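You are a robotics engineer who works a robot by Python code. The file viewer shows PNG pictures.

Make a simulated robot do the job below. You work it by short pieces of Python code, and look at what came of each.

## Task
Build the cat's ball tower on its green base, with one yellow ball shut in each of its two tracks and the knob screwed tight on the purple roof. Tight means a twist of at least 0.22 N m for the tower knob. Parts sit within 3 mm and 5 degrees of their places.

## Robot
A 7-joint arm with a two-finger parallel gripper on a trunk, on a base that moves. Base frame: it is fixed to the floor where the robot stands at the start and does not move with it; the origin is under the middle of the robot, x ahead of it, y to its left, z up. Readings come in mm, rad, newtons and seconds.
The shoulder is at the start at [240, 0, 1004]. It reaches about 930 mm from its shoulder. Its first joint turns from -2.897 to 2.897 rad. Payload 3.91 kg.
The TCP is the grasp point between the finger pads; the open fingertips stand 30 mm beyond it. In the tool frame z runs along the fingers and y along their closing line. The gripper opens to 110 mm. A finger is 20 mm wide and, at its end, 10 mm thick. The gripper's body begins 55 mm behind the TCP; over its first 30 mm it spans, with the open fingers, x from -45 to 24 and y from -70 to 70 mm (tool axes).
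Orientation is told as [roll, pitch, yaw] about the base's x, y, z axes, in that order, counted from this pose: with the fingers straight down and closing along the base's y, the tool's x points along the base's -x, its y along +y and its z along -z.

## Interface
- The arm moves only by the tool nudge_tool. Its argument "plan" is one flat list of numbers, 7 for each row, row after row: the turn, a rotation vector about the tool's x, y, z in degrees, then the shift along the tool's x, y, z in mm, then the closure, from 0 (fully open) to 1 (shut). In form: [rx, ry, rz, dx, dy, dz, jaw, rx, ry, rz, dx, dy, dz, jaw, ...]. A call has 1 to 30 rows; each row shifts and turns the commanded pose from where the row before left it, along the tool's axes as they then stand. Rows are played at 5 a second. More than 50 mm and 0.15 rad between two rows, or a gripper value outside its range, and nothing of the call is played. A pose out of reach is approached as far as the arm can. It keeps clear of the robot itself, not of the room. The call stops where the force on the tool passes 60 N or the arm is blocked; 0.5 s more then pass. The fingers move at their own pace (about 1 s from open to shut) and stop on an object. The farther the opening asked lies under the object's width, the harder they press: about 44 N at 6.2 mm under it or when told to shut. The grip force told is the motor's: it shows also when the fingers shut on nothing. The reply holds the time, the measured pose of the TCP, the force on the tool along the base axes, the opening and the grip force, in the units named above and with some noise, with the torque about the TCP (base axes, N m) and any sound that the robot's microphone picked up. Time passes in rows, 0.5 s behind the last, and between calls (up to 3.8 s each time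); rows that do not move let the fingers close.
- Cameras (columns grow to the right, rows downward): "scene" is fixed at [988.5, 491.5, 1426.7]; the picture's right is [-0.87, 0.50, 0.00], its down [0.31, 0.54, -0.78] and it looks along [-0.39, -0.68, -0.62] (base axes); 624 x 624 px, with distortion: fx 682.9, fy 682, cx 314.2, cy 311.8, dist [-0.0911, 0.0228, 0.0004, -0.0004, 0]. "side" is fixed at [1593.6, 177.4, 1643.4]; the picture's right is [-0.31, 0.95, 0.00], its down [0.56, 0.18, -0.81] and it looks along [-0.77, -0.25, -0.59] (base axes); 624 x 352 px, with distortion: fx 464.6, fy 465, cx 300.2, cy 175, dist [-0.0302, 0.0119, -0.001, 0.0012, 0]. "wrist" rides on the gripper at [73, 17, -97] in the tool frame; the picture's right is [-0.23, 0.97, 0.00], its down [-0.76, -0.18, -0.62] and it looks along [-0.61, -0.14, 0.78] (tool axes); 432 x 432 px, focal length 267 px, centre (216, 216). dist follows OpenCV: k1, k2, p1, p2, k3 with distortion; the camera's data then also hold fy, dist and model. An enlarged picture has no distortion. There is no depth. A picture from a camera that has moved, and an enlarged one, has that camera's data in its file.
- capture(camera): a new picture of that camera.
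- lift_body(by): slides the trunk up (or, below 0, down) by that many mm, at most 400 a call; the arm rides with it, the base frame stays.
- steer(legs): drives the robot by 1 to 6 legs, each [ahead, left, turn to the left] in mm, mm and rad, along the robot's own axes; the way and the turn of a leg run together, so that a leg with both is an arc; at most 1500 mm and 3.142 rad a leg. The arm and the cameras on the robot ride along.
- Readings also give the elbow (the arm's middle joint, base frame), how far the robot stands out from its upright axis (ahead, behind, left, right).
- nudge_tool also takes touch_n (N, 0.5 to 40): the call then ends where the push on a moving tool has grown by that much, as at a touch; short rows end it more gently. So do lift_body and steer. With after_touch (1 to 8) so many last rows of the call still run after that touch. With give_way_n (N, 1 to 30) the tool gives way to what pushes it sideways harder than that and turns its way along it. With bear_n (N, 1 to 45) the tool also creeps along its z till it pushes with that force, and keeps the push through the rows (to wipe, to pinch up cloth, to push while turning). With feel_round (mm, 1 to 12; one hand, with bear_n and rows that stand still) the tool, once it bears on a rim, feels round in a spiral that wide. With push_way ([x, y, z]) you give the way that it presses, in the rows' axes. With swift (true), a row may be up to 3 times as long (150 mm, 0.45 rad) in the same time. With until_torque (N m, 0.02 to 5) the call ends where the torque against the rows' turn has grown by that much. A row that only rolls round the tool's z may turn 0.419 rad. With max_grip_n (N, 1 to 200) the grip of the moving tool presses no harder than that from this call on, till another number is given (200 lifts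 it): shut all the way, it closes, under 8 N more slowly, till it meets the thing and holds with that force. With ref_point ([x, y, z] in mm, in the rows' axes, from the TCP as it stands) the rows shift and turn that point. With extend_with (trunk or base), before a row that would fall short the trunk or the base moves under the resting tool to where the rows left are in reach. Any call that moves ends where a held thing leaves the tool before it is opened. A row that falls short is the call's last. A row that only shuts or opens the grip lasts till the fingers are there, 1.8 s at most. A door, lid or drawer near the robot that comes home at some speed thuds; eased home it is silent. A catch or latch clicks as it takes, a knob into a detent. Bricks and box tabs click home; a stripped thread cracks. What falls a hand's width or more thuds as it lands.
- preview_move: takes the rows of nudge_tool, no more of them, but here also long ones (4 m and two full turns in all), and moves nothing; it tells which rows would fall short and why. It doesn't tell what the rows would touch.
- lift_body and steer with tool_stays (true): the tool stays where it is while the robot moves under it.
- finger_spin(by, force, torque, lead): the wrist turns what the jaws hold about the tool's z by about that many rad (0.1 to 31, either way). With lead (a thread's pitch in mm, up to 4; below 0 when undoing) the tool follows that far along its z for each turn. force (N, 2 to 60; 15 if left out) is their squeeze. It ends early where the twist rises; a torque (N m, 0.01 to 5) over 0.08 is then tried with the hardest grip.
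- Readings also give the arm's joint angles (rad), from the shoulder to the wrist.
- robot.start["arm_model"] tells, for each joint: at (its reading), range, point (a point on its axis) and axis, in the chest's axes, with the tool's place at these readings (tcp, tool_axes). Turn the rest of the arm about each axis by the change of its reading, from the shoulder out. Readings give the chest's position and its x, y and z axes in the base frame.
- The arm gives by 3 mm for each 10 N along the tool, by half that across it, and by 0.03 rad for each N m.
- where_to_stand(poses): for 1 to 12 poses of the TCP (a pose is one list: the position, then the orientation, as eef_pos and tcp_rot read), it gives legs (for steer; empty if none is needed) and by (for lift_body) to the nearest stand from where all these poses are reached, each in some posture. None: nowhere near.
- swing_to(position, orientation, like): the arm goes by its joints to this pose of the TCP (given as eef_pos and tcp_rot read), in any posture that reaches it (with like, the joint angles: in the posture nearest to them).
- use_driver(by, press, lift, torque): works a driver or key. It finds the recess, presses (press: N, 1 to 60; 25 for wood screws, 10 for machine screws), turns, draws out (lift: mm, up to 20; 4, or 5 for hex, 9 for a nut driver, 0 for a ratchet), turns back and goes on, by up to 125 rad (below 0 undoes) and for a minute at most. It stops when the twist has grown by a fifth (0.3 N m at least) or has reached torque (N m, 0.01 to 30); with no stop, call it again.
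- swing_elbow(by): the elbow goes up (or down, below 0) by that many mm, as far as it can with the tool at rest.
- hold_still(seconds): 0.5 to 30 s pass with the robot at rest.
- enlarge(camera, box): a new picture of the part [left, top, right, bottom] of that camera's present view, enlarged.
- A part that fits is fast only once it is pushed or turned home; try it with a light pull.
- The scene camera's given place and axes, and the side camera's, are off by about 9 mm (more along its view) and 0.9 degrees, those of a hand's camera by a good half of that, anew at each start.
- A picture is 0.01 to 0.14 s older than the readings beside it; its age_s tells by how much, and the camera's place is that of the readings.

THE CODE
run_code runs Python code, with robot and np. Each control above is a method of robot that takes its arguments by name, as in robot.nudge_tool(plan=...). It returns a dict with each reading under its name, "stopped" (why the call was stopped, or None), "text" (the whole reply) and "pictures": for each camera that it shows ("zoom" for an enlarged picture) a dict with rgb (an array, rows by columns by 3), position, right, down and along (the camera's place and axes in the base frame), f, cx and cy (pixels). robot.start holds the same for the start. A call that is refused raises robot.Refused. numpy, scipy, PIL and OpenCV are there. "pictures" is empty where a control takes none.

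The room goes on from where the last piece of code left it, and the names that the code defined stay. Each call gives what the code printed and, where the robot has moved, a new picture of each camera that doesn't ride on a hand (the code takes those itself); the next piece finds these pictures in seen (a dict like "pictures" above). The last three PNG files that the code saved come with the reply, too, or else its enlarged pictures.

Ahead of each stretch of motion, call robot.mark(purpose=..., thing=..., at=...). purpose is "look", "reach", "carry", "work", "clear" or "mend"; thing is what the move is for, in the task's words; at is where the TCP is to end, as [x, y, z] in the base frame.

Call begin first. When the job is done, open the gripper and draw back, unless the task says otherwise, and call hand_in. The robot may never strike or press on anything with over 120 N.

Request:
begin()

```text
The code runs in /workdir/runs/start0.
time: 0.0
eef_pos: [476.1, 80.5, 1023.8]
tcp_rot: [0.0, 0.001, -0.001]
force: [0.3, 0.9, 0.1]
torque: [0.02, -0.01, 0.0]
gripper_width: 109.8
grip_force: 0.1
joint angles: [1.007, 1.888, -0.89, 2.374, -0.85, 1.763, -1.588]
elbow: [442.6, -270.1, 1138.4]
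trunk travel left (down, up): [-519.0, 163.0]
robot x, y, heading: [-1.3, 2.1, -0.002]
stands out: [534.0, 340.0, 340.0, 340.0]
chest position: [140.2, 0.6, 1004.1]
chest axes: [[1.0, 0.0, 0.0], [0.0, 1.0, 0.0], [0.0, 0.0, 1.0]]
at 0 s; pictures: scene, side
```

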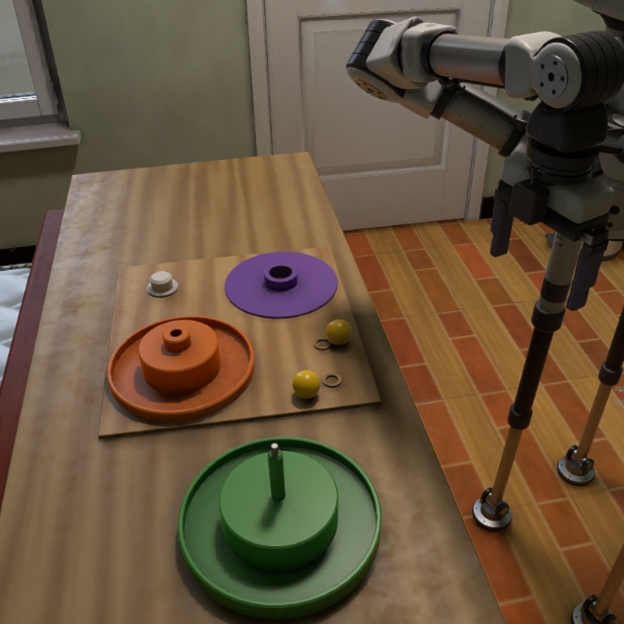

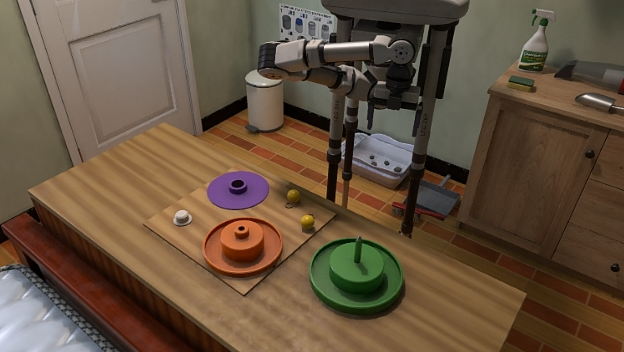

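```python
import cv2, json
from PIL import Image
print({k:v for k,v in robot.start.items() if k not in('pictures','text')})
def save(p,name):
    Image.fromarray(np.asarray(p['rgb']).astype(np.uint8)).save(name)
def meta(p): return {k:v for k,v in p.items() if k!='rgb'}
for k,p in robot.start['pictures'].items(): print(k,meta(p))
r=robot.enlarge(camera='scene',box=[90,230,390,450]); print(r.keys()); z1=r['pictures']['zoom']; print(meta(z1),z1['rgb'].shape); save(z1,'a.png')
r=robot.enlarge(camera='scene',box=[170,414,390,624]); z2=r['pictures']['zoom']; save(z2,'b.png')
r=robot.capture(camera='wrist'); w0=r['pictures']['wrist']; save(w0,'c.png'); print(meta(w0))
```

```text
{'stopped': None, 'time': 0.0, 'eef_pos': [476.1, 80.5, 1023.8], 'tcp_rot': [0.0, 0.001, -0.001], 'force': [0.3, 0.9, 0.1], 'torque': [0.02, -0.01, 0.0], 'gripper_width': 109.8, 'grip_force': 0.1, 'joint angles': [1.007, 1.888, -0.89, 2.374, -0.85, 1.763, -1.588], 'elbow': [442.6, -270.1, 1138.4], 'trunk travel left (down, up)': [-519.0, 163.0], 'robot x, y, heading': [-1.3, 2.1, -0.002], 'stands out': [534.0, 340.0, 340.0, 340.0], 'chest position': [140.2, 0.6, 1004.1], 'chest axes': [[1.0, 0.0, 0.0], [0.0, 1.0, 0.0], [0.0, 0.0, 1.0]], 'arm_model': {'at': [1.00653, 1.88897, -0.88942, 2.37435, -0.8505, 1.76208, -1.5879], 'range': [[-2.86234, 2.86234], [-1.15192, 2.16421], [-2.56563, 2.56563], [0.03491, 2.56563], [-2.86234, 2.86234], [-2.00713, 2.00713], [-3.00197, 3.00197]], 'point': [[100.0, 0.0, 100.0], [100.0, 0.0, 0.0], [154.9, -86.7, 33.8], [302.3, -268.4, 133.7], [330.7, -160.2, 178.5], [334.8, 80.1, 225.0], [334.8, 80.1, 155.0]], 'axis': [[0.0, 0.0, -1.0], [-0.845, -0.5348, 0.0], [0.508, -0.8026, 0.3128], [-0.6621, -0.1315, 0.7378], [0.0169, 0.9816, 0.1902], [-0.9999, 0.0172, -0.0001], [0.0001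, 0.0, -1.0]], 'slides': [False, False, False, False, False, False, False], 'tcp': [334.8, 80.1, 20.0], 'tool_axes': [[-1.0, 0.0001, -0.0001], [0.0001, 1.0, 0.0], [0.0001, 0.0, -1.0]]}}
scene {'position': array([ 988.5,  491.5, 1426.7]), 'right': array([-0.8668,  0.4987,  0.    ]), 'down': array([ 0.3098,  0.5384, -0.7836]), 'along': array([-0.3908, -0.6792, -0.6212]), 'f': 682.9, 'cx': 314.2, 'cy': 311.8, 'fy': 682.0, 'dist': array([-0.0911,  0.0228,  0.0004, -0.0004,  0.    ]), 'model': 'radial', 'age_s': 0.029}
wrist {'position': array([ 401.9,   96.3, 1120.7]), 'right': array([ 2.267e-01,  9.739e-01, -4.000e-04]), 'down': array([ 0.7616, -0.177 ,  0.6234]), 'along': array([ 0.6071, -0.1416, -0.7819]), 'f': 267.3, 'cx': 216.0, 'cy': 216.0, 'age_s': 0.025}
side {'position': array([1593.6,  177.4, 1643.4]), 'right': array([-0.3111,  0.9504,  0.    ]), 'down': array([ 0.5562,  0.182 , -0.8109]), 'along': array([-0.7707, -0.2523, -0.5852]), 'f': 464.6, 'cx': 300.2, 'cy': 175.0, 'fy': 465.0, 'dist': array([-0.0302,  0.0119, -0.001 ,  0.0012,  0.    ]), 'model': 'radial', 'age_s': 0.031}
dict_keys(['stopped', 'text', '2.06 times; it has an f, cx and cy of its own', 'pictures'])
{'position': array([ 988.5,  491.5, 1426.7]), 'right': array([-0.8668,  0.4987,  0.    ]), 'down': array([ 0.3098,  0.5384, -0.7836]), 'along': array([-0.3908, -0.6792, -0.6212]), 'f': 1405.0, 'cx': 467.2, 'cy': 252.9, 'age_s': 0.029} (624, 624, 3)
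{'position': array([ 401.9,   96.3, 1120.7]), 'right': array([ 2.267e-01,  9.739e-01, -4.000e-04]), 'down': array([ 0.7616, -0.177 ,  0.6234]), 'along': array([ 0.6071, -0.1416, -0.7819]), 'f': 267.3, 'cx': 216.0, 'cy': 216.0, 'age_s': 0.025}
at 0 s; pictures: a.png, b.png, c.png
```

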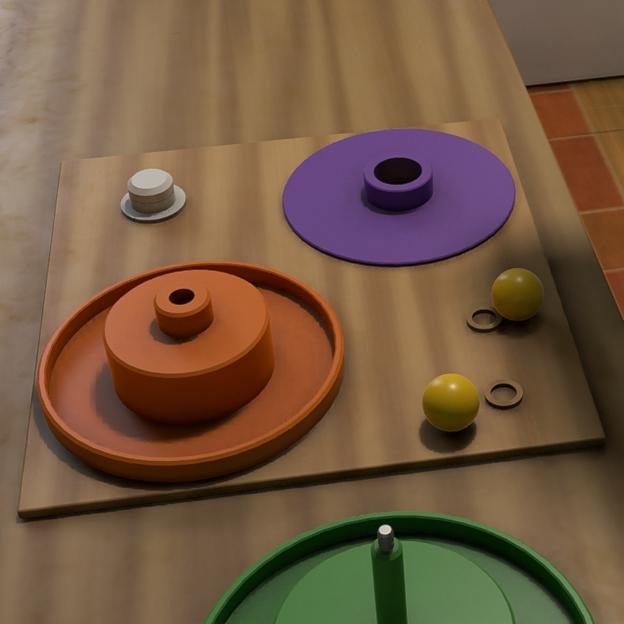

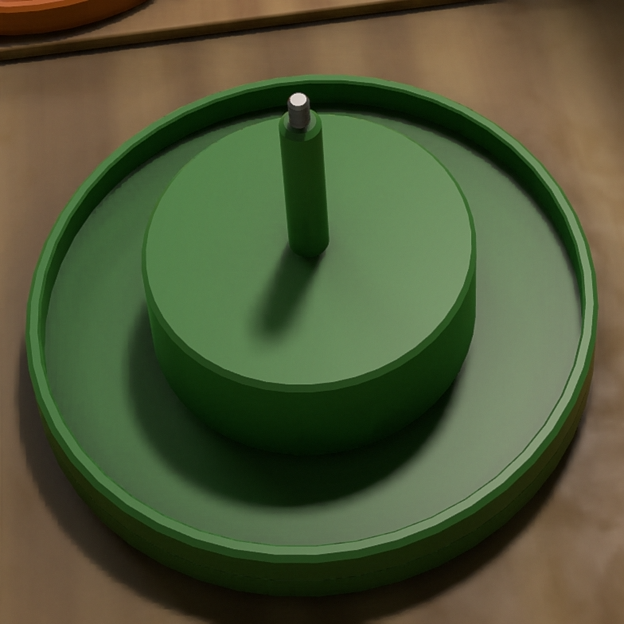

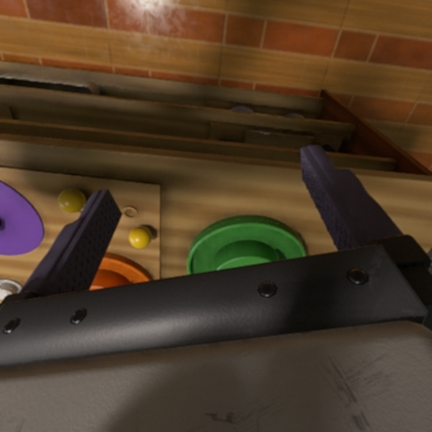

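```python
Z={}
def zoom(cam,box,name=None):
    r=robot.enlarge(camera=cam,box=box); p=r['pictures']['zoom']
    if name: Z[name]=p; save(p,name+'.png')
    return p
zoom('scene',[275,305,375,405],'s_balls')
zoom('scene',[110,230,214,334],'s_knob')
zoom('scene',[220,220,345,345],'s_roof')
for k,p in Z.items(): print(k,meta(p))
```

```text
s_balls {'position': array([ 988.5,  491.5, 1426.7]), 'right': array([-0.8668,  0.4987,  0.    ]), 'down': array([ 0.3098,  0.5384, -0.7836]), 'along': array([-0.3908, -0.6792, -0.6212]), 'f': 4249.1, 'cx': 244.4, 'cy': 42.2, 'age_s': 0.029}
s_knob {'position': array([ 988.5,  491.5, 1426.7]), 'right': array([-0.8668,  0.4987,  0.    ]), 'down': array([ 0.3098,  0.5384, -0.7836]), 'along': array([-0.3908, -0.6792, -0.6212]), 'f': 4030.2, 'cx': 1216.2, 'cy': 489.9, 'age_s': 0.029}
s_roof {'position': array([ 988.5,  491.5, 1426.7]), 'right': array([-0.8668,  0.4987,  0.    ]), 'down': array([ 0.3098,  0.5384, -0.7836]), 'along': array([-0.3908, -0.6792, -0.6212]), 'f': 3395.3, 'cx': 470.2, 'cy': 458.5, 'age_s': 0.029}
at 0 s; pictures: s_balls.png, s_knob.png, s_roof.png
```

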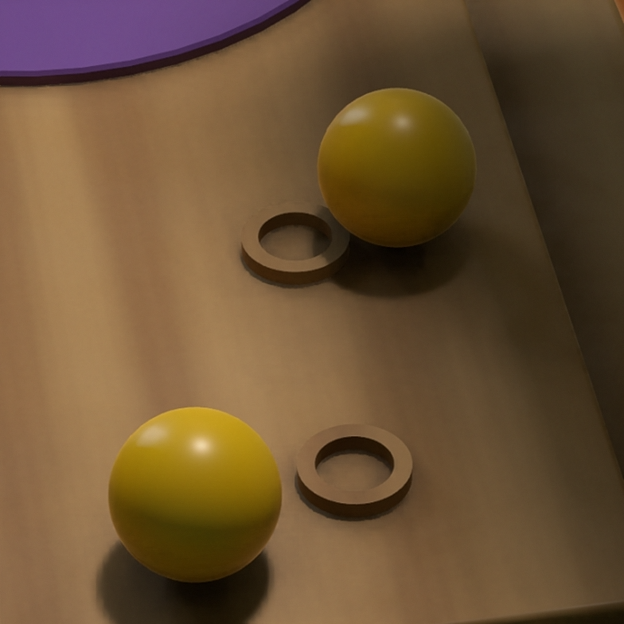

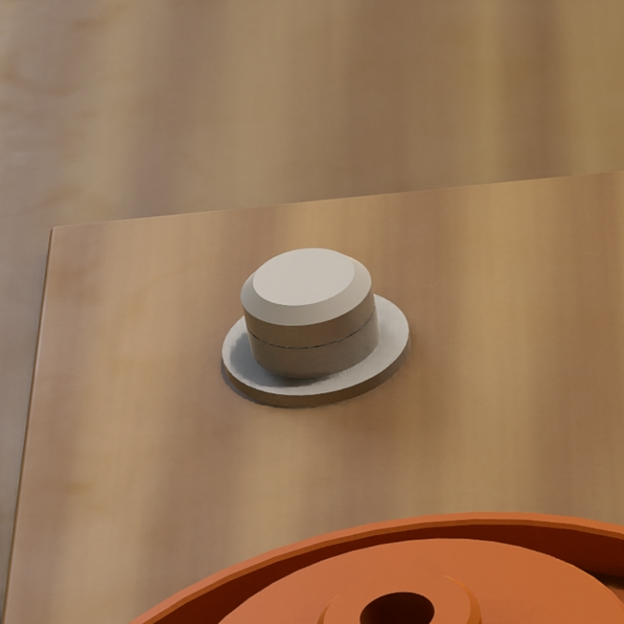

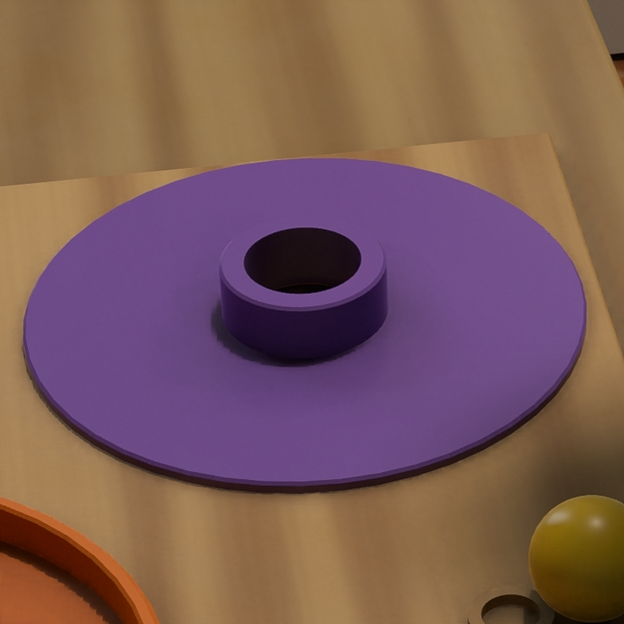

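```python
zoom('side',[300,220,412,320],'d_base')
zoom('side',[195,200,295,290],'d_orange')
zoom('side',[160,155,330,245],'d_roof')
for k,p in Z.items(): print(k,meta(p),p['rgb'].shape)
```

```text
s_balls {'position': array([ 988.5,  491.5, 1426.7]), 'right': array([-0.8668,  0.4987,  0.    ]), 'down': array([ 0.3098,  0.5384, -0.7836]), 'along': array([-0.3908, -0.6792, -0.6212]), 'f': 4249.1, 'cx': 244.4, 'cy': 42.2, 'age_s': 0.029} (624, 624, 3)
s_knob {'position': array([ 988.5,  491.5, 1426.7]), 'right': array([-0.8668,  0.4987,  0.    ]), 'down': array([ 0.3098,  0.5384, -0.7836]), 'along': array([-0.3908, -0.6792, -0.6212]), 'f': 4030.2, 'cx': 1216.2, 'cy': 489.9, 'age_s': 0.029} (624, 624, 3)
s_roof {'position': array([ 988.5,  491.5, 1426.7]), 'right': array([-0.8668,  0.4987,  0.    ]), 'down': array([ 0.3098,  0.5384, -0.7836]), 'along': array([-0.3908, -0.6792, -0.6212]), 'f': 3395.3, 'cx': 470.2, 'cy': 458.5, 'age_s': 0.029} (624, 624, 3)
d_base {'position': array([1593.6,  177.4, 1643.4]), 'right': array([-0.3111,  0.9504,  0.    ]), 'down': array([ 0.5562,  0.182 , -0.8109]), 'along': array([-0.7707, -0.2523, -0.5852]), 'f': 1617.0, 'cx': 117.1, 'cy': -156.7, 'age_s': 0.031} (350, 624, 3)
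d_orange {'position': array([1593.6,  177.4, 1643.4]), 'right': array([-0.3111,  0.9504,  0.    ]), 'down': array([ 0.5562,  0.182 , -0.8109]), 'along': array([-0.7707, -0.2523, -0.5852]), 'f': 1798.1, 'cx': 526.6, 'cy': -96.7, 'age_s': 0.031} (350, 624, 3)
d_roof {'position': array([1593.6,  177.4, 1643.4]), 'right': array([-0.3111,  0.9504,  0.    ]), 'down': array([ 0.5562,  0.182 , -0.8109]), 'along': array([-0.7707, -0.2523, -0.5852]), 'f': 1698.7, 'cx': 514.9, 'cy': 83.1, 'age_s': 0.031} (350, 624, 3)
at 0 s; pictures: d_base.png, d_orange.png, d_roof.png
```

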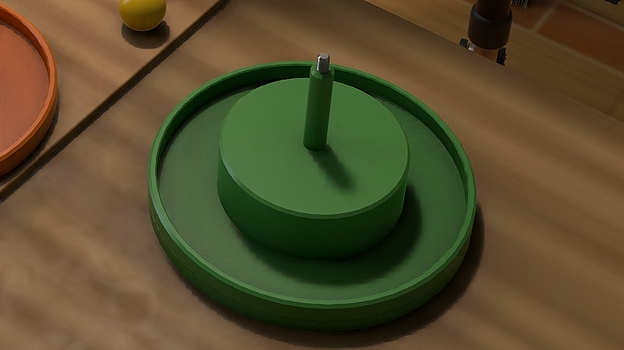

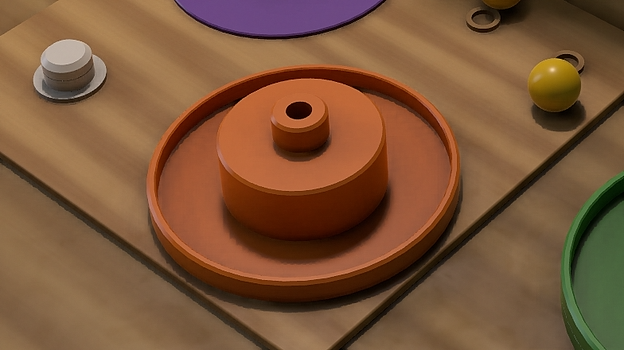

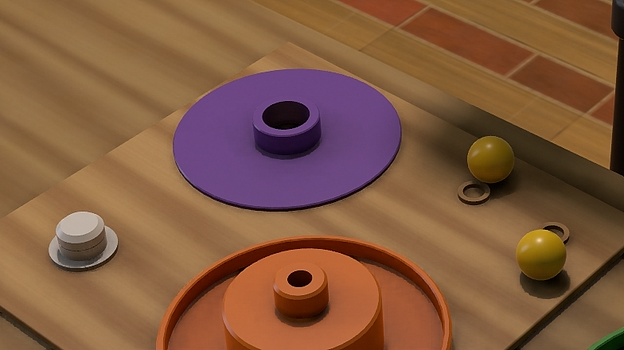

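```python
from scipy.spatial.transform import Rotation as Rot
from scipy.optimize import least_squares
def camR(p): 
    M=np.array([p['right'],p['down'],p['along']],float); U,_,V=np.linalg.svd(M); return U@V
def ray(p,u,v):
    d=np.array([(u-p['cx'])/p['f'],(v-p['cy'])/p.get('fy',p['f']),1.])
    if 'dist' in p:
        K=np.array([[p['f'],0,p['cx']],[0,p['fy'],p['cy']],[0,0,1]])
        x=cv2.undistortPoints(np.array([[[u,v]]],float),K,np.array(p['dist']))[0,0]; d=np.array([x[0],x[1],1])
    d=camR(p).T@d
    return np.array(p['position'],float),d/np.linalg.norm(d)
def tri(rays):
    A=np.zeros((3,3));b=np.zeros(3)
    for o,d in rays:
        M=np.eye(3)-np.outer(d,d);A+=M;b+=M@o
    X=np.linalg.solve(A,b)
    return X,[float(np.linalg.norm(np.cross(X-o,d))) for o,d in rays]
np.set_printoptions(precision=2,suppress=True)
Z['s_all']=z1;Z['s_base']=z2
pts={'stud':[('s_base',298,99),('d_base',324,56)],
'knobtop':[('s_knob',304,276),('d_roof',80,222)],
'roofhole':[('s_roof',302.5,260),('d_roof',286,115)],
'orhole':[('s_all',182,296),('d_orange',298.5,110)],
'ballA':[('s_balls',195,494),('d_roof',541,254)],
'ballB':[('s_balls',397,167),('d_roof',491,159)],
'ringA':[('s_balls',354,464),('d_roof',555,231)],
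'ringB':[('s_balls',295,236),('d_roof',474,190)],
}
for k,v in pts.items():
    print(k,*tri([ray(Z[n],u,w) for n,u,w in v]))
for k,(u,v) in {'ballA':(140,237),'ballB':(70,200),'ringA':(130,211)}.items():
    print(k,*tri([ray(Z[n],u_,w) for n,u_,w in pts[k]]+[ray(w0,u,v)]))
zoom('scene',[470,170,620,320],'s_grip0')
zoom('side',[350,70,450,126],'d_grip0')
zoom('scene',[100,290,260,440],'s_orange')
```

```text
stud [789.    63.48 882.78] [5.033148333751941, 5.033148333751921]
knobtop [ 740.71 -456.79  768.89] [11.064793545277281, 11.064793545277228]
roofhole [ 560.42 -363.27  768.46] [9.59704778377888, 9.597047783779212]
orhole [ 787.3  -245.92  813.4 ] [8.38693580251276, 8.386935802512664]
ballA [ 656.09 -105.73  765.95] [7.434140678952113, 7.4341406789521915]
ballB [ 557.37 -180.27  765.77] [7.896883349327294, 7.896883349327268]
ringA [ 613.55 -107.3   753.65] [7.657566748470723, 7.6575667484706464]
ringB [ 582.45 -186.37  750.3 ] [8.277768573528519, 8.277768573528544]
ballA [670.97 -96.77 784.88] [12.60838763252122, 7.898461483830134, 6.106577545640992]
ballB [ 575.23 -169.26  785.27] [13.154596687227736, 8.344605053285086, 6.156831660662736]
ringA [626.9  -99.71 769.53] [11.402208643677305, 7.893669809445747, 4.86263358359676]
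at 0 s; pictures: s_grip0.png, d_grip0.png, s_orange.png
```

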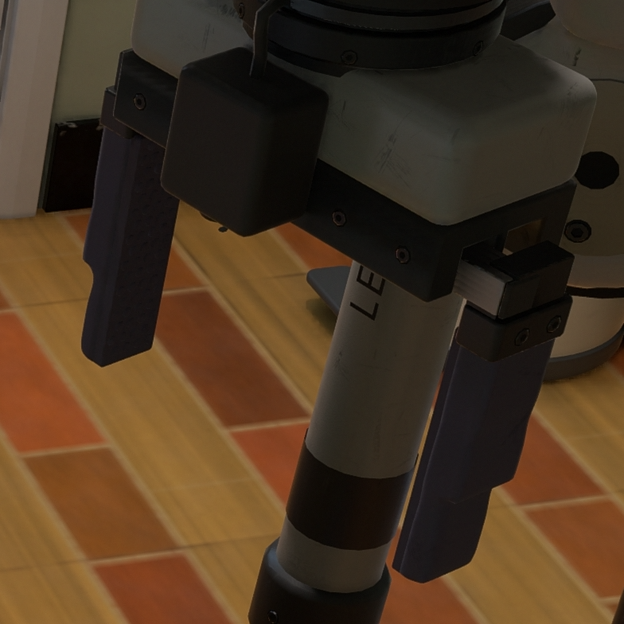

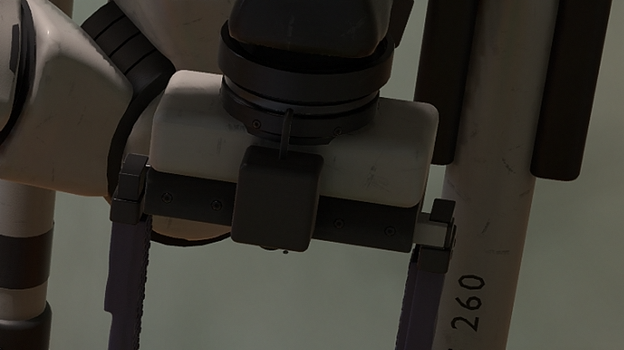

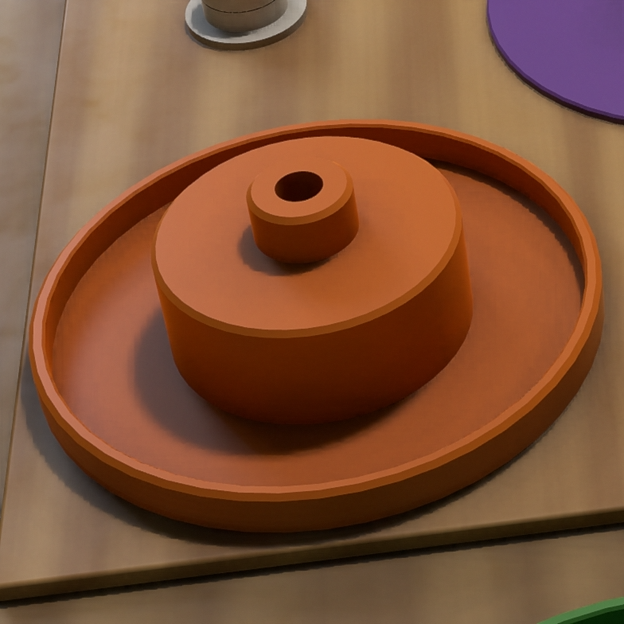

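```python
zoom('side',[350,85,450,141],'d_grip0')
zoom('wrist',[40,150,180,290],'w0_balls')
zoom('wrist',[180,170,320,310],'w0_base')
```

```text
at 0 s; pictures: d_grip0.png, w0_balls.png, w0_base.png
```

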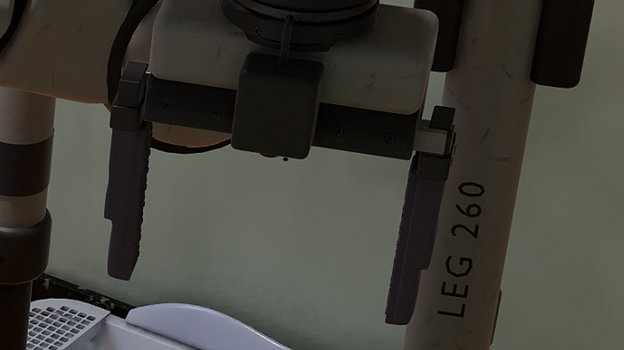

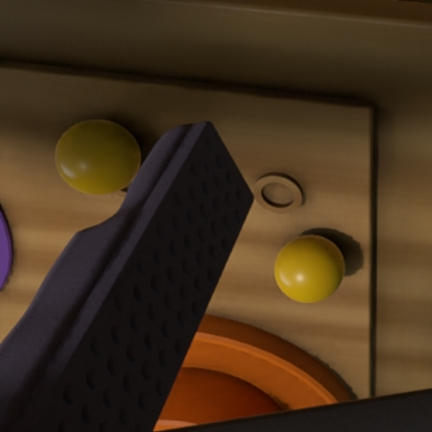

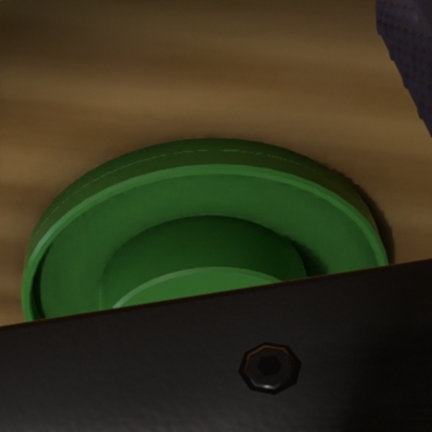

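```python
def zc(cam,u,v,name,half=None):
    if cam=='scene': W,H=624,624
    elif cam=='side': W,H=624,352
    else: W,H=432,432
    hw,hh=W/12,H/12
    l=min(max(u-hw,0),W-2*hw); t=min(max(v-hh,0),H-2*hh)
    p=robot.enlarge(camera=cam,box=[l,t,l+2*hw,t+2*hh])['pictures']['zoom']; Z[name]=p
    return p
def proj(p,X):
    X=np.atleast_2d(X); c=(X-p['position'])@camR(p).T
    x=c[:,0]/c[:,2];y=c[:,1]/c[:,2]
    if 'dist' in p:
        k1,k2,p1,p2,k3=p['dist']; r2=x*x+y*y; s=1+k1*r2+k2*r2*r2
        x,y=x*s+2*p1*x*y+p2*(r2+2*x*x),y*s+p1*(r2+2*y*y)+2*p2*x*y
    return np.c_[p['cx']+p['f']*x,p['cy']+p.get('fy',p['f'])*y]
def tile(p,u,v,label,h=40,s=4,gain=1.3):
    im=np.asarray(p['rgb']).astype(np.float32)
    u0,v0=int(round(u/10)*10)-h,int(round(v/10)*10)-h
    M=np.array([[s,0,-u0*s],[0,s,-v0*s]],float)
    t=cv2.warpAffine(im,M,(2*h*s,2*h*s),flags=cv2.INTER_CUBIC)
    t=np.clip(t*gain,0,255).astype(np.uint8).copy()
    for k in range(0,2*h,10):
        cv2.line(t,(k*s,0),(k*s,6),(0,255,255),1);cv2.line(t,(0,k*s),(6,k*s),(0,255,255),1)
        for j in range(0,2*h,10): cv2.circle(t,(k*s,j*s),1,(0,255,255),-1)
        if k%20==0 and k:
            cv2.putText(t,str(u0+k),(k*s-12,18),0,0.38,(0,255,255),1);cv2.putText(t,str(v0+k),(7,k*s+4),0,0.38,(0,255,255),1)
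    cv2.putText(t,label,(30,2*h*s-8),0,0.5,(255,255,255),1)
    return t
def sheet(ts,name,n=3):
    while len(ts)%n: ts=ts+[np.zeros_like(ts[0])]
    Image.fromarray(np.vstack([np.hstack(ts[i:i+n]) for i in range(0,len(ts),n)])).save(name)
S0=robot.start['pictures']
cand=[('scene','b1',99,436),('scene','b2',380,401),('scene','b3',329,247),('scene','b4',120,267),('scene','t1',72,175),('scene','t2',309,152),
('side','b1',244,294),('side','b2',336,213),('side','b3',238,167),('side','b4',143,222),('side','t1',28,190),('side','t2',165,122),
('wrist','b2',160,185),('wrist','fL',113,198),('wrist','fR',308,160),('side','fL',369,128),('side','fR',413,135),('scene','fL',499,254)]
ts=[]
for cam,n,u,v in cand:
    p=zc(cam,u,v,cam+'_'+n); o,d=ray(S0[cam],u,v); uv=proj(p,o+d*1000)[0]
    ts.append(tile(p,*uv,cam+'_'+n,gain=2 if n[0]=='f' else 1.3))
sheet(ts[:6],'a.png');sheet(ts[6:12],'b.png');sheet(ts[12:],'c.png')
```

```text
at 0 s; pictures: a.png, b.png, c.png
```

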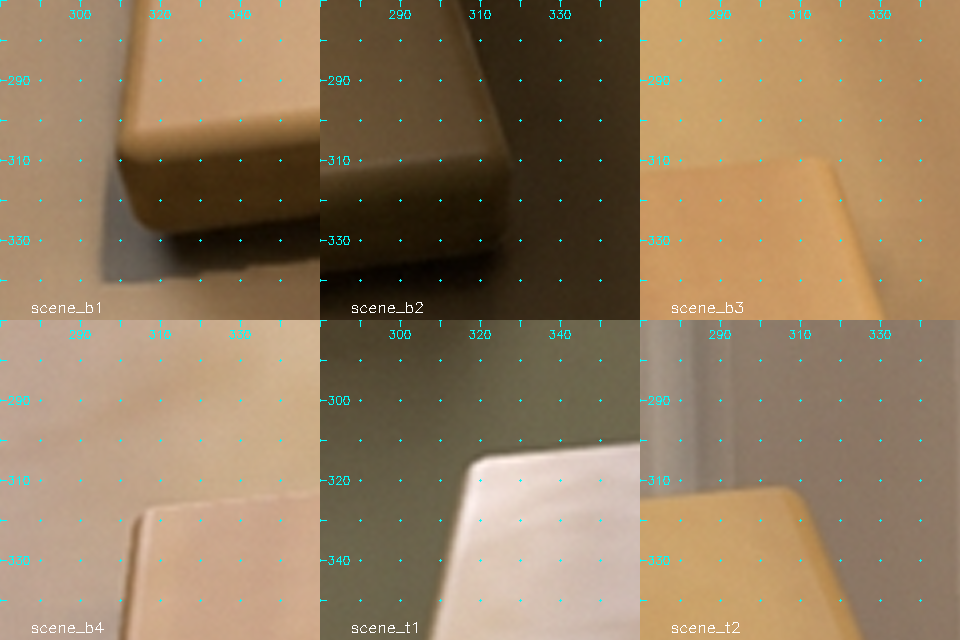

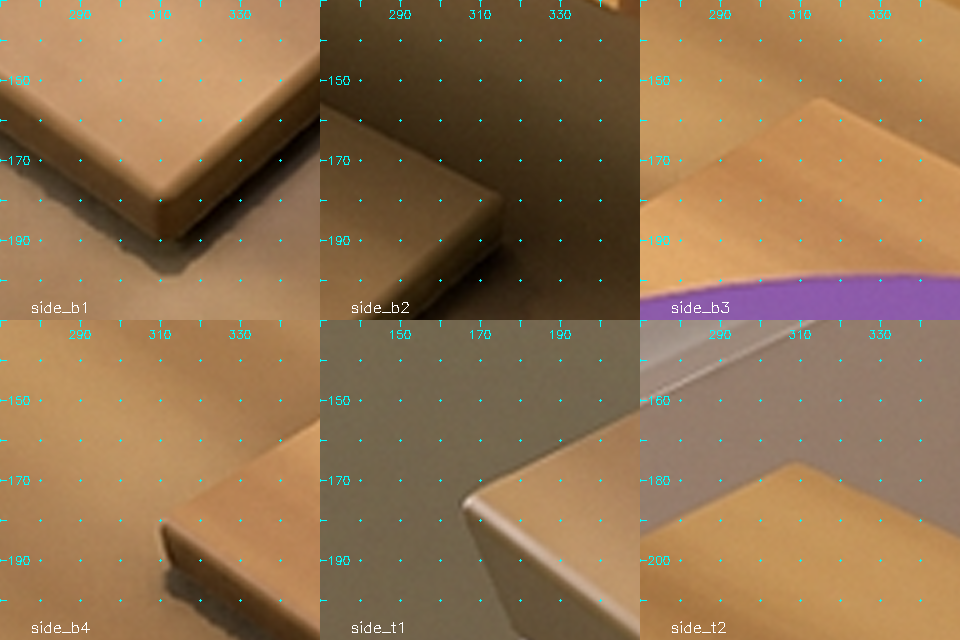

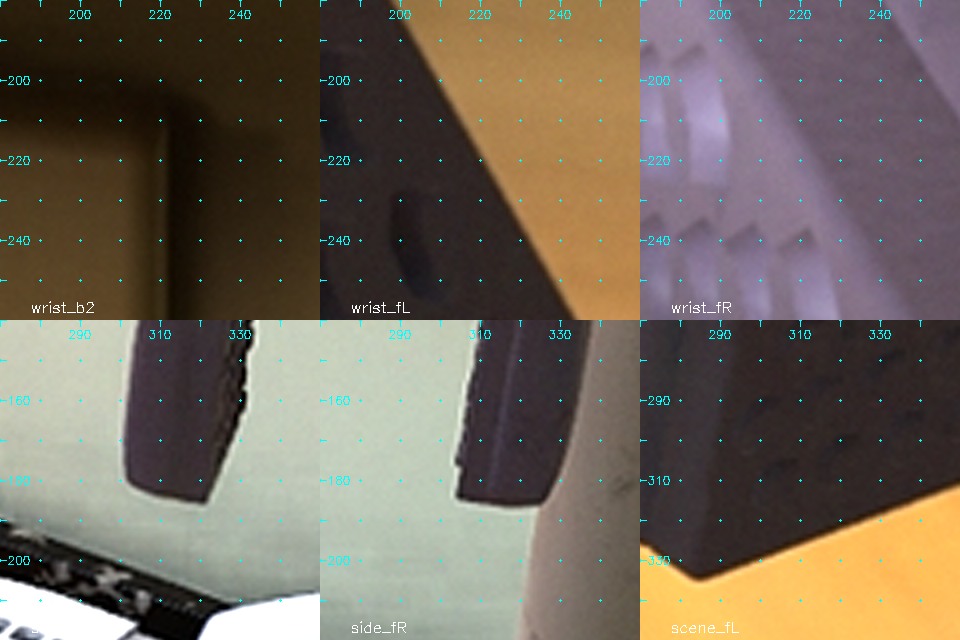

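```python
def g(p,k=1.8): return np.clip(np.asarray(p['rgb']).astype(float)*k,0,255).astype(np.uint8)
zc('scene',575,300,'scene_fR')
Image.fromarray(np.hstack([g(Z['wrist_fL']),g(Z['wrist_fR'])])).save('a.png')
Image.fromarray(np.hstack([g(Z['scene_fL']),g(Z['scene_fR'])])).save('b.png')
zc('scene',277,475,'s_post'); zc('side',359,252,'d_post')
im=np.zeros((624,1248,3),np.uint8); im[:,:624]=Z['s_post']['rgb']; h=Z['d_post']['rgb'].shape[0]; im[:h,624:]=Z['d_post']['rgb']
Image.fromarray(im).save('c.png')
```

```text
at 0 s; pictures: a.png, b.png, c.png
```

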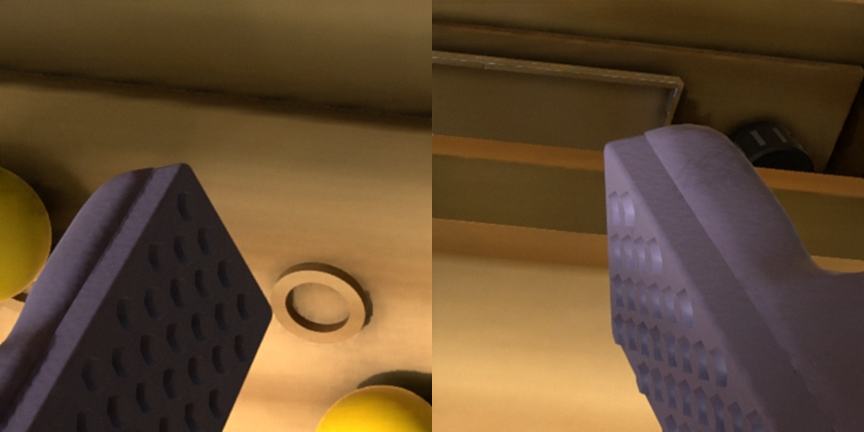

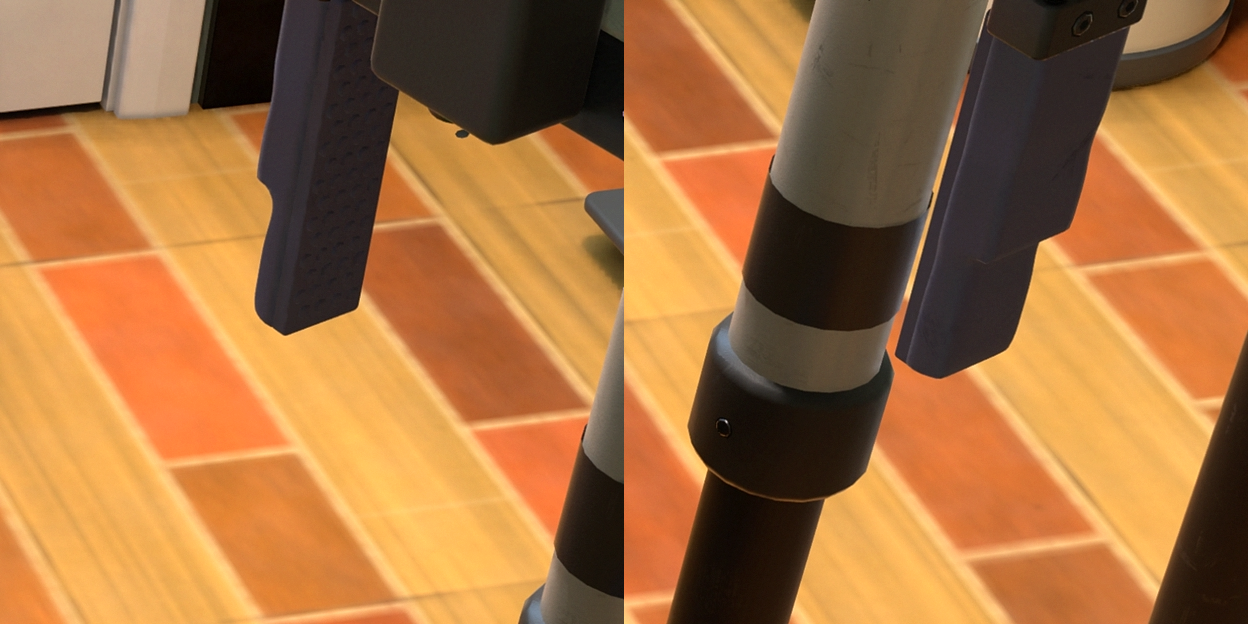

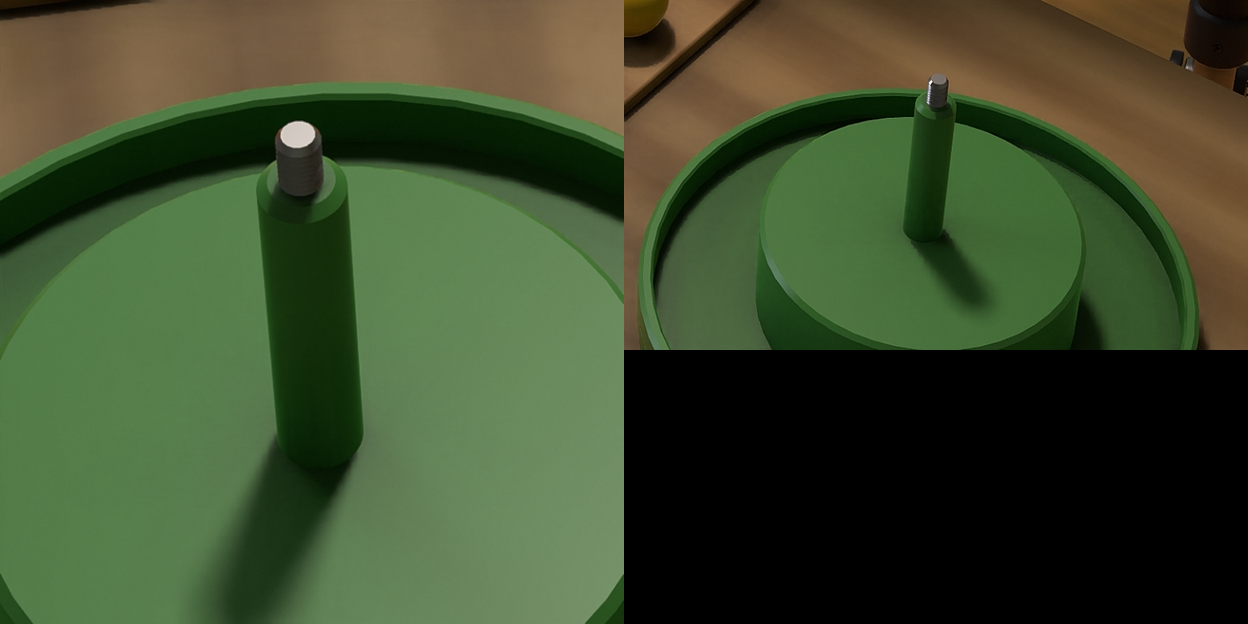

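```python
from scipy.ndimage import map_coordinates, gaussian_filter
def camkind(p):
    if np.allclose(p['position'],S0['scene']['position']): return 'scene'
    if np.allclose(p['position'],S0['side']['position']): return 'side'
    return 'wrist'
P={};PR={}
def par(n,v,sig=None,mean=None):
    P[n]=np.atleast_1d(np.array(v,float)).copy()
    if sig is not None: PR[n]=(np.atleast_1d(np.array(v if mean is None else mean,float)).copy(),np.array(sig,float))
for c,s in (('scene',1),('side',1),('wrist',.55)):
    par(c+'_r',[0,0,0],np.array([10,10,10])*s); par(c+'_t',[0,0,0],np.array([5,5,9])*s)
def cam(p,Q=None):
    Q=Q or P; k=p.setdefault('kind',None) or camkind(p); p['kind']=k
    if 'R0' not in p: p['R0']=camR(p)
    R=Rot.from_rotvec(Q[k+'_r']/1000).as_matrix()@p['R0']; o=np.array(p['position'])+p['R0'].T@Q[k+'_t']
    if 'pose' in p and p['pose']+'_dt' in Q:
        o=o+Q[p['pose']+'_dt']; R=R@Rot.from_rotvec(Q[p['pose']+'_dr']/1000).as_matrix().T
    return R,o
def cproj(p,X,Q=None):
    R,o=cam(p,Q); c=(np.atleast_2d(X)-o)@R.T
    x=c[:,0]/c[:,2];y=c[:,1]/c[:,2]
    if 'dist' in p:
        k1,k2,p1,p2,k3=p['dist']; r2=x*x+y*y; s=1+k1*r2+k2*r2*r2
        x,y=x*s+2*p1*x*y+p2*(r2+2*x*x),y*s+p1*(r2+2*y*y)+2*p2*x*y
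    return np.c_[p['cx']+p['f']*x,p['cy']+p.get('fy',p['f'])*y]
def crays(p,uv,Q=None):
    R,o=cam(p,Q); uv=np.atleast_2d(uv).astype(float)
    d=np.c_[(uv[:,0]-p['cx'])/p['f'],(uv[:,1]-p['cy'])/p['f'],np.ones(len(uv))]@R
    return o,d/np.linalg.norm(d,axis=1)[:,None]
def onz(p,uv,z,Q=None):
    o,d=crays(p,uv,Q); return o+d*((z-o[2])/d[:,2])[:,None]
def edges_along(p,pts,nrm,rng=5,feat=None,sig=0.8):
    im=np.asarray(p['rgb']).astype(float)
    F=feat(im) if feat else np.sqrt(im)*16
    if F.ndim==2: F=F[...,None]
    F=np.stack([gaussian_filter(F[...,i],sig) for i in range(F.shape[2])],-1)
    s=np.arange(-rng,rng+.01,.25); out=[];st=[]
    H,W=im.shape[:2]
    for q,n in zip(pts,nrm):
        if not(rng+2<q[0]<W-rng-2 and rng+2<q[1]<H-rng-2): continue
        L=q+s[:,None]*n
        v=np.stack([map_coordinates(F[...,i],[L[:,1]-.5,L[:,0]-.5],order=1) for i in range(F.shape[2])],-1)
        gr=np.linalg.norm(v[4:]-v[:-4],axis=1); i=np.argmax(gr)
        if 0<i<len(gr)-1:
            w=np.clip(gr-0.6*gr[i],0,None)*(np.abs(np.arange(len(gr))-i)<8)
            out.append(q+(w@s[2:-2]/w.sum())*n); st.append(gr[i])
    return np.array(out),np.array(st)
yel=lambda im:(1-im[...,2]/(im[...,1]+5))*200
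def ball_edges(p,c,r,ry=None,arc=(0,360),rng=6):
    a=np.radians(np.linspace(*arc,48,endpoint=False)); n=np.c_[np.cos(a),np.sin(a)]
    e,s=edges_along(p,np.array(c)+n*[r,ry or r],n,rng,yel); return e[s>0.4*np.median(s)]
OBS={}
def obs_pt(key,pn,uv,fn,sig=1.5):
    OBS[key]=lambda Q:(cproj(Z[pn],fn(Q),Q)[0]-uv)/sig
def obs_ball(key,pn,e,fn,sig=1.0):
    def f(Q):
        o,d=crays(Z[pn],e,Q); X=fn(Q); D=np.linalg.norm(X-o)
        return (np.linalg.norm(np.cross(X-o,d),axis=1)-Q['rb'][0])*Z[pn]['f']/D/sig/np.sqrt(len(e)/6)
    OBS[key]=f
def solve(verbose=True,free=None):
    names=list(free or P); sz=[len(P[n]) for n in names]
    def un(x):
        Q=dict(P);i=0
        for n,s in zip(names,sz): Q[n]=x[i:i+s]; i+=s
        return Q
    def res(x):
        Q=un(x); return np.concatenate([np.ravel(f(Q)) for f in OBS.values()]+[(Q[n]-m)/s for n,(m,s) in PR.items()])
    r=least_squares(res,np.concatenate([P[n] for n in names]),loss='soft_l1',f_scale=2,x_scale=1.0)
    P.update({k:v.copy() for k,v in un(r.x).items()}); C=np.linalg.pinv(r.jac.T@r.jac); sd=un(np.sqrt(np.diag(C)))
    if verbose:
        for n in names: print(n,P[n],'+-',sd[n])
        print({k:round(float(np.linalg.norm(f(P))),1) for k,f in OBS.items()})
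    return sd
par('zb',750);par('zt',744);par('rb',19);par('zr',753)
for n,xy in dict(b1=(880,-130),b2=(560,-50),b3=(470,-420),b4=(780,-520),t1=(700,-1000),t2=(300,-900),A=(656,-105),B=(557,-180),rA=(613,-107),rB=(582,-186),G=(789,63),O=(787,-246),Pu=(560,-363),K=(741,-457)).items(): par(n,xy)
par('z_stud',883);par('z_otop',813);par('z_ptop',768);par('z_ktop',769)
xyz=lambda n,z:(lambda Q:np.r_[Q[n],Q[z]])
for pn,n,z,uv in [('scene_b1','b1','zb',(311,307)),('scene_b2','b2','zb',(316,308)),('scene_b3','b3','zb',(317,309)),('scene_b4','b4','zb',(305,317)),
 ('scene_t1','t1','zt',(318,314)),('scene_t2','t2','zt',(309,311.5)),('side_b1','b1','zb',(310.5,179)),('side_b2','b2','zb',(315.5,179.5)),('side_b3','b3','zb',(315,154)),('side_b4','b4','zb',(310,181)),
 ('side_t1','t1','zt',(165.5,175)),('side_t2','t2','zt',(309,175.3))]:
    obs_pt(pn,pn,uv,xyz(n,z),2)
obs_pt('wb2','wrist_b2',(221,215),xyz('b2','zb'),3)
obs_pt('st1','s_post',(297.5,134.5),xyz('G','z_stud'));obs_pt('st2','d_post',(939-624,79),xyz('G','z_stud'))
obs_pt('o1','s_orange',(299,186),xyz('O','z_otop'),1);obs_pt('o2','d_orange',(298.7,110.3),xyz('O','z_otop'),1)
obs_pt('p1','s_roof',(302.7,260.3),xyz('Pu','z_ptop'),1);obs_pt('p2','d_roof',(286.3,115.3),xyz('Pu','z_ptop'),1)
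obs_pt('k1','s_knob',(304,276.5),xyz('K','z_ktop'),1);obs_pt('k2','d_roof',(80,222.5),xyz('K','z_ktop'),1)
obs_pt('rA1','s_balls',(354,464),xyz('rA','zr'),1.5);obs_pt('rA3','wrist_fL',(318.5,306.5),xyz('rA','zr'),1.5)
obs_pt('rB1','s_balls',(295,236),xyz('rB','zr'),1.5);obs_pt('rB2','d_roof',(474,190.5),xyz('rB','zr'),1.5)
ballX=lambda n:(lambda Q:np.r_[Q[n],Q['zb']+Q['rb']])
obs_ball('A1','s_balls',ball_edges(Z['s_balls'],(195,494),87),ballX('A'))
obs_ball('B1','s_balls',ball_edges(Z['s_balls'],(397,167),79),ballX('B'))
obs_ball('A2','d_roof',ball_edges(Z['d_roof'],(541,254),25,rng=4),ballX('A'),.6)
obs_ball('B2','d_roof',ball_edges(Z['d_roof'],(491,159),24,rng=4),ballX('B'),.6)
obs_ball('A3','w0_balls',ball_edges(Z['w0_balls'],(309.5,269),35,34,rng=4),ballX('A'),.7)
obs_ball('B3','w0_balls',ball_edges(Z['w0_balls'],(98,157),43,37,arc=(50,350),rng=4),ballX('B'),.7)
# fingertips; T0 = true tcp at start
par('T0',[475.5,80.2,1023.9],.7); par('fw',8.5,1.5); par('fl',30,.7); par('fy',55,.5)
tip=lambda sx,sy:(lambda Q:Q['T0']+[sx*Q['fw'][0],sy*Q['fy'][0],-Q['fl'][0]])
obs_pt('f1','scene_fL',(285,335),tip(1,-1),3);obs_pt('f2','scene_fL',(359,308),tip(-1,-1),3);obs_pt('f3','scene_fR',(895-624,355),tip(1,1),3)
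obs_pt('f4','side_fL',(321.5,186),tip(1,-1),1.5);obs_pt('f5','side_fR',(304,184.7),tip(1,1),1.5)
Tw=np.array([475,79.5,1023.8])
tipw=lambda sx,sy:(lambda Q:Q['Tw']+[sx*Q['fw'][0],sy*Q['fy'][0],-Q['fl'][0]])
par('Tw',Tw,.4)
obs_pt('f6','wrist_fL',(186,162),tipw(-1,-1),4);obs_pt('f7','wrist_fL',(273,313),tipw(1,-1),4);obs_pt('f8','wrist_fR',(603-432,143),tipw(-1,1),4)
solve();
```

```text
scene_r [ -9.29   9.29 -11.68] +- [2.27 2.84 2.47]
scene_t [ 0.46 -0.08 -5.12] +- [2.65 1.97 4.35]
side_r [ 5.65 -6.69  3.97] +- [2.39 3.2  2.64]
side_t [ 0.13 -0.71 10.  ] +- [4.01 3.21 7.41]
wrist_r [-2.19 -1.8  -3.14] +- [3.34 3.64 2.59]
wrist_t [ 6.87 -1.57 -8.15] +- [0.83 0.87 1.28]
zb [768.36] +- [1.87]
zt [762.05] +- [3.01]
rb [18.71] +- [0.12]
zr [771.91] +- [1.9]
b1 [ 945.98 -164.73] +- [2.85 2.18]
b2 [594.75 -30.4 ] +- [1.18 1.23]
b3 [ 454.37 -398.92] +- [1.82 3.41]
b4 [ 805.31 -532.96] +- [2.75 4.29]
t1 [ 783.17 -960.  ] +- [3.84 7.83]
t2 [ 282.02 -782.07] +- [4.   6.67]
A [674.99 -93.18] +- [1.42 1.44]
B [ 579.56 -165.49] +- [1.17 1.81]
rA [632.2  -97.38] +- [1.29 1.51]
rB [ 603.81 -171.72] +- [1.35 1.97]
G [801.29  69.69] +- [2.02 1.21]
O [ 803.2  -228.98] +- [2.2  2.33]
Pu [ 584.26 -340.55] +- [1.74 3.11]
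K [ 759.84 -430.83] +- [2.35 3.59]
z_stud [897.73] +- [1.61]
z_otop [835.48] +- [1.86]
z_ptop [793.06] +- [2.16]
z_ktop [795.21] +- [2.15]
T0 [ 475.56   80.25 1023.8 ] +- [0.66 0.65 0.66]
fw [9.62] +- [0.25]
fl [30.04] +- [0.69]
fy [55.25] +- [0.35]
Tw [ 475.03   79.38 1023.82] +- [0.39 0.4  0.39]
{'scene_b1': 0.7, 'scene_b2': 1.1, 'scene_b3': 0.4, 'scene_b4': 0.2, 'scene_t1': 0.3, 'scene_t2': 0.1, 'side_b1': 1.0, 'side_b2': 0.9, 'side_b3': 0.5, 'side_b4': 0.4, 'side_t1': 0.4, 'side_t2': 0.1, 'wb2': 2.0, 'st1': 0.2, 'st2': 0.4, 'o1': 0.1, 'o2': 0.2, 'p1': 0.2, 'p2': 0.6, 'k1': 0.2, 'k2': 0.6, 'rA1': 0.2, 'rA3': 0.4, 'rB1': 0.2, 'rB2': 0.7, 'A1': 2.3, 'B1': 2.7, 'A2': 4.3, 'B2': 5.4, 'A3': 3.4, 'B3': 2.4, 'f1': 0.2, 'f2': 0.0, 'f3': 0.3, 'f4': 0.5, 'f5': 0.5, 'f6': 0.3, 'f7': 0.1, 'f8': 0.3}
at 0 s; pictures: none, as the robot has not moved
```

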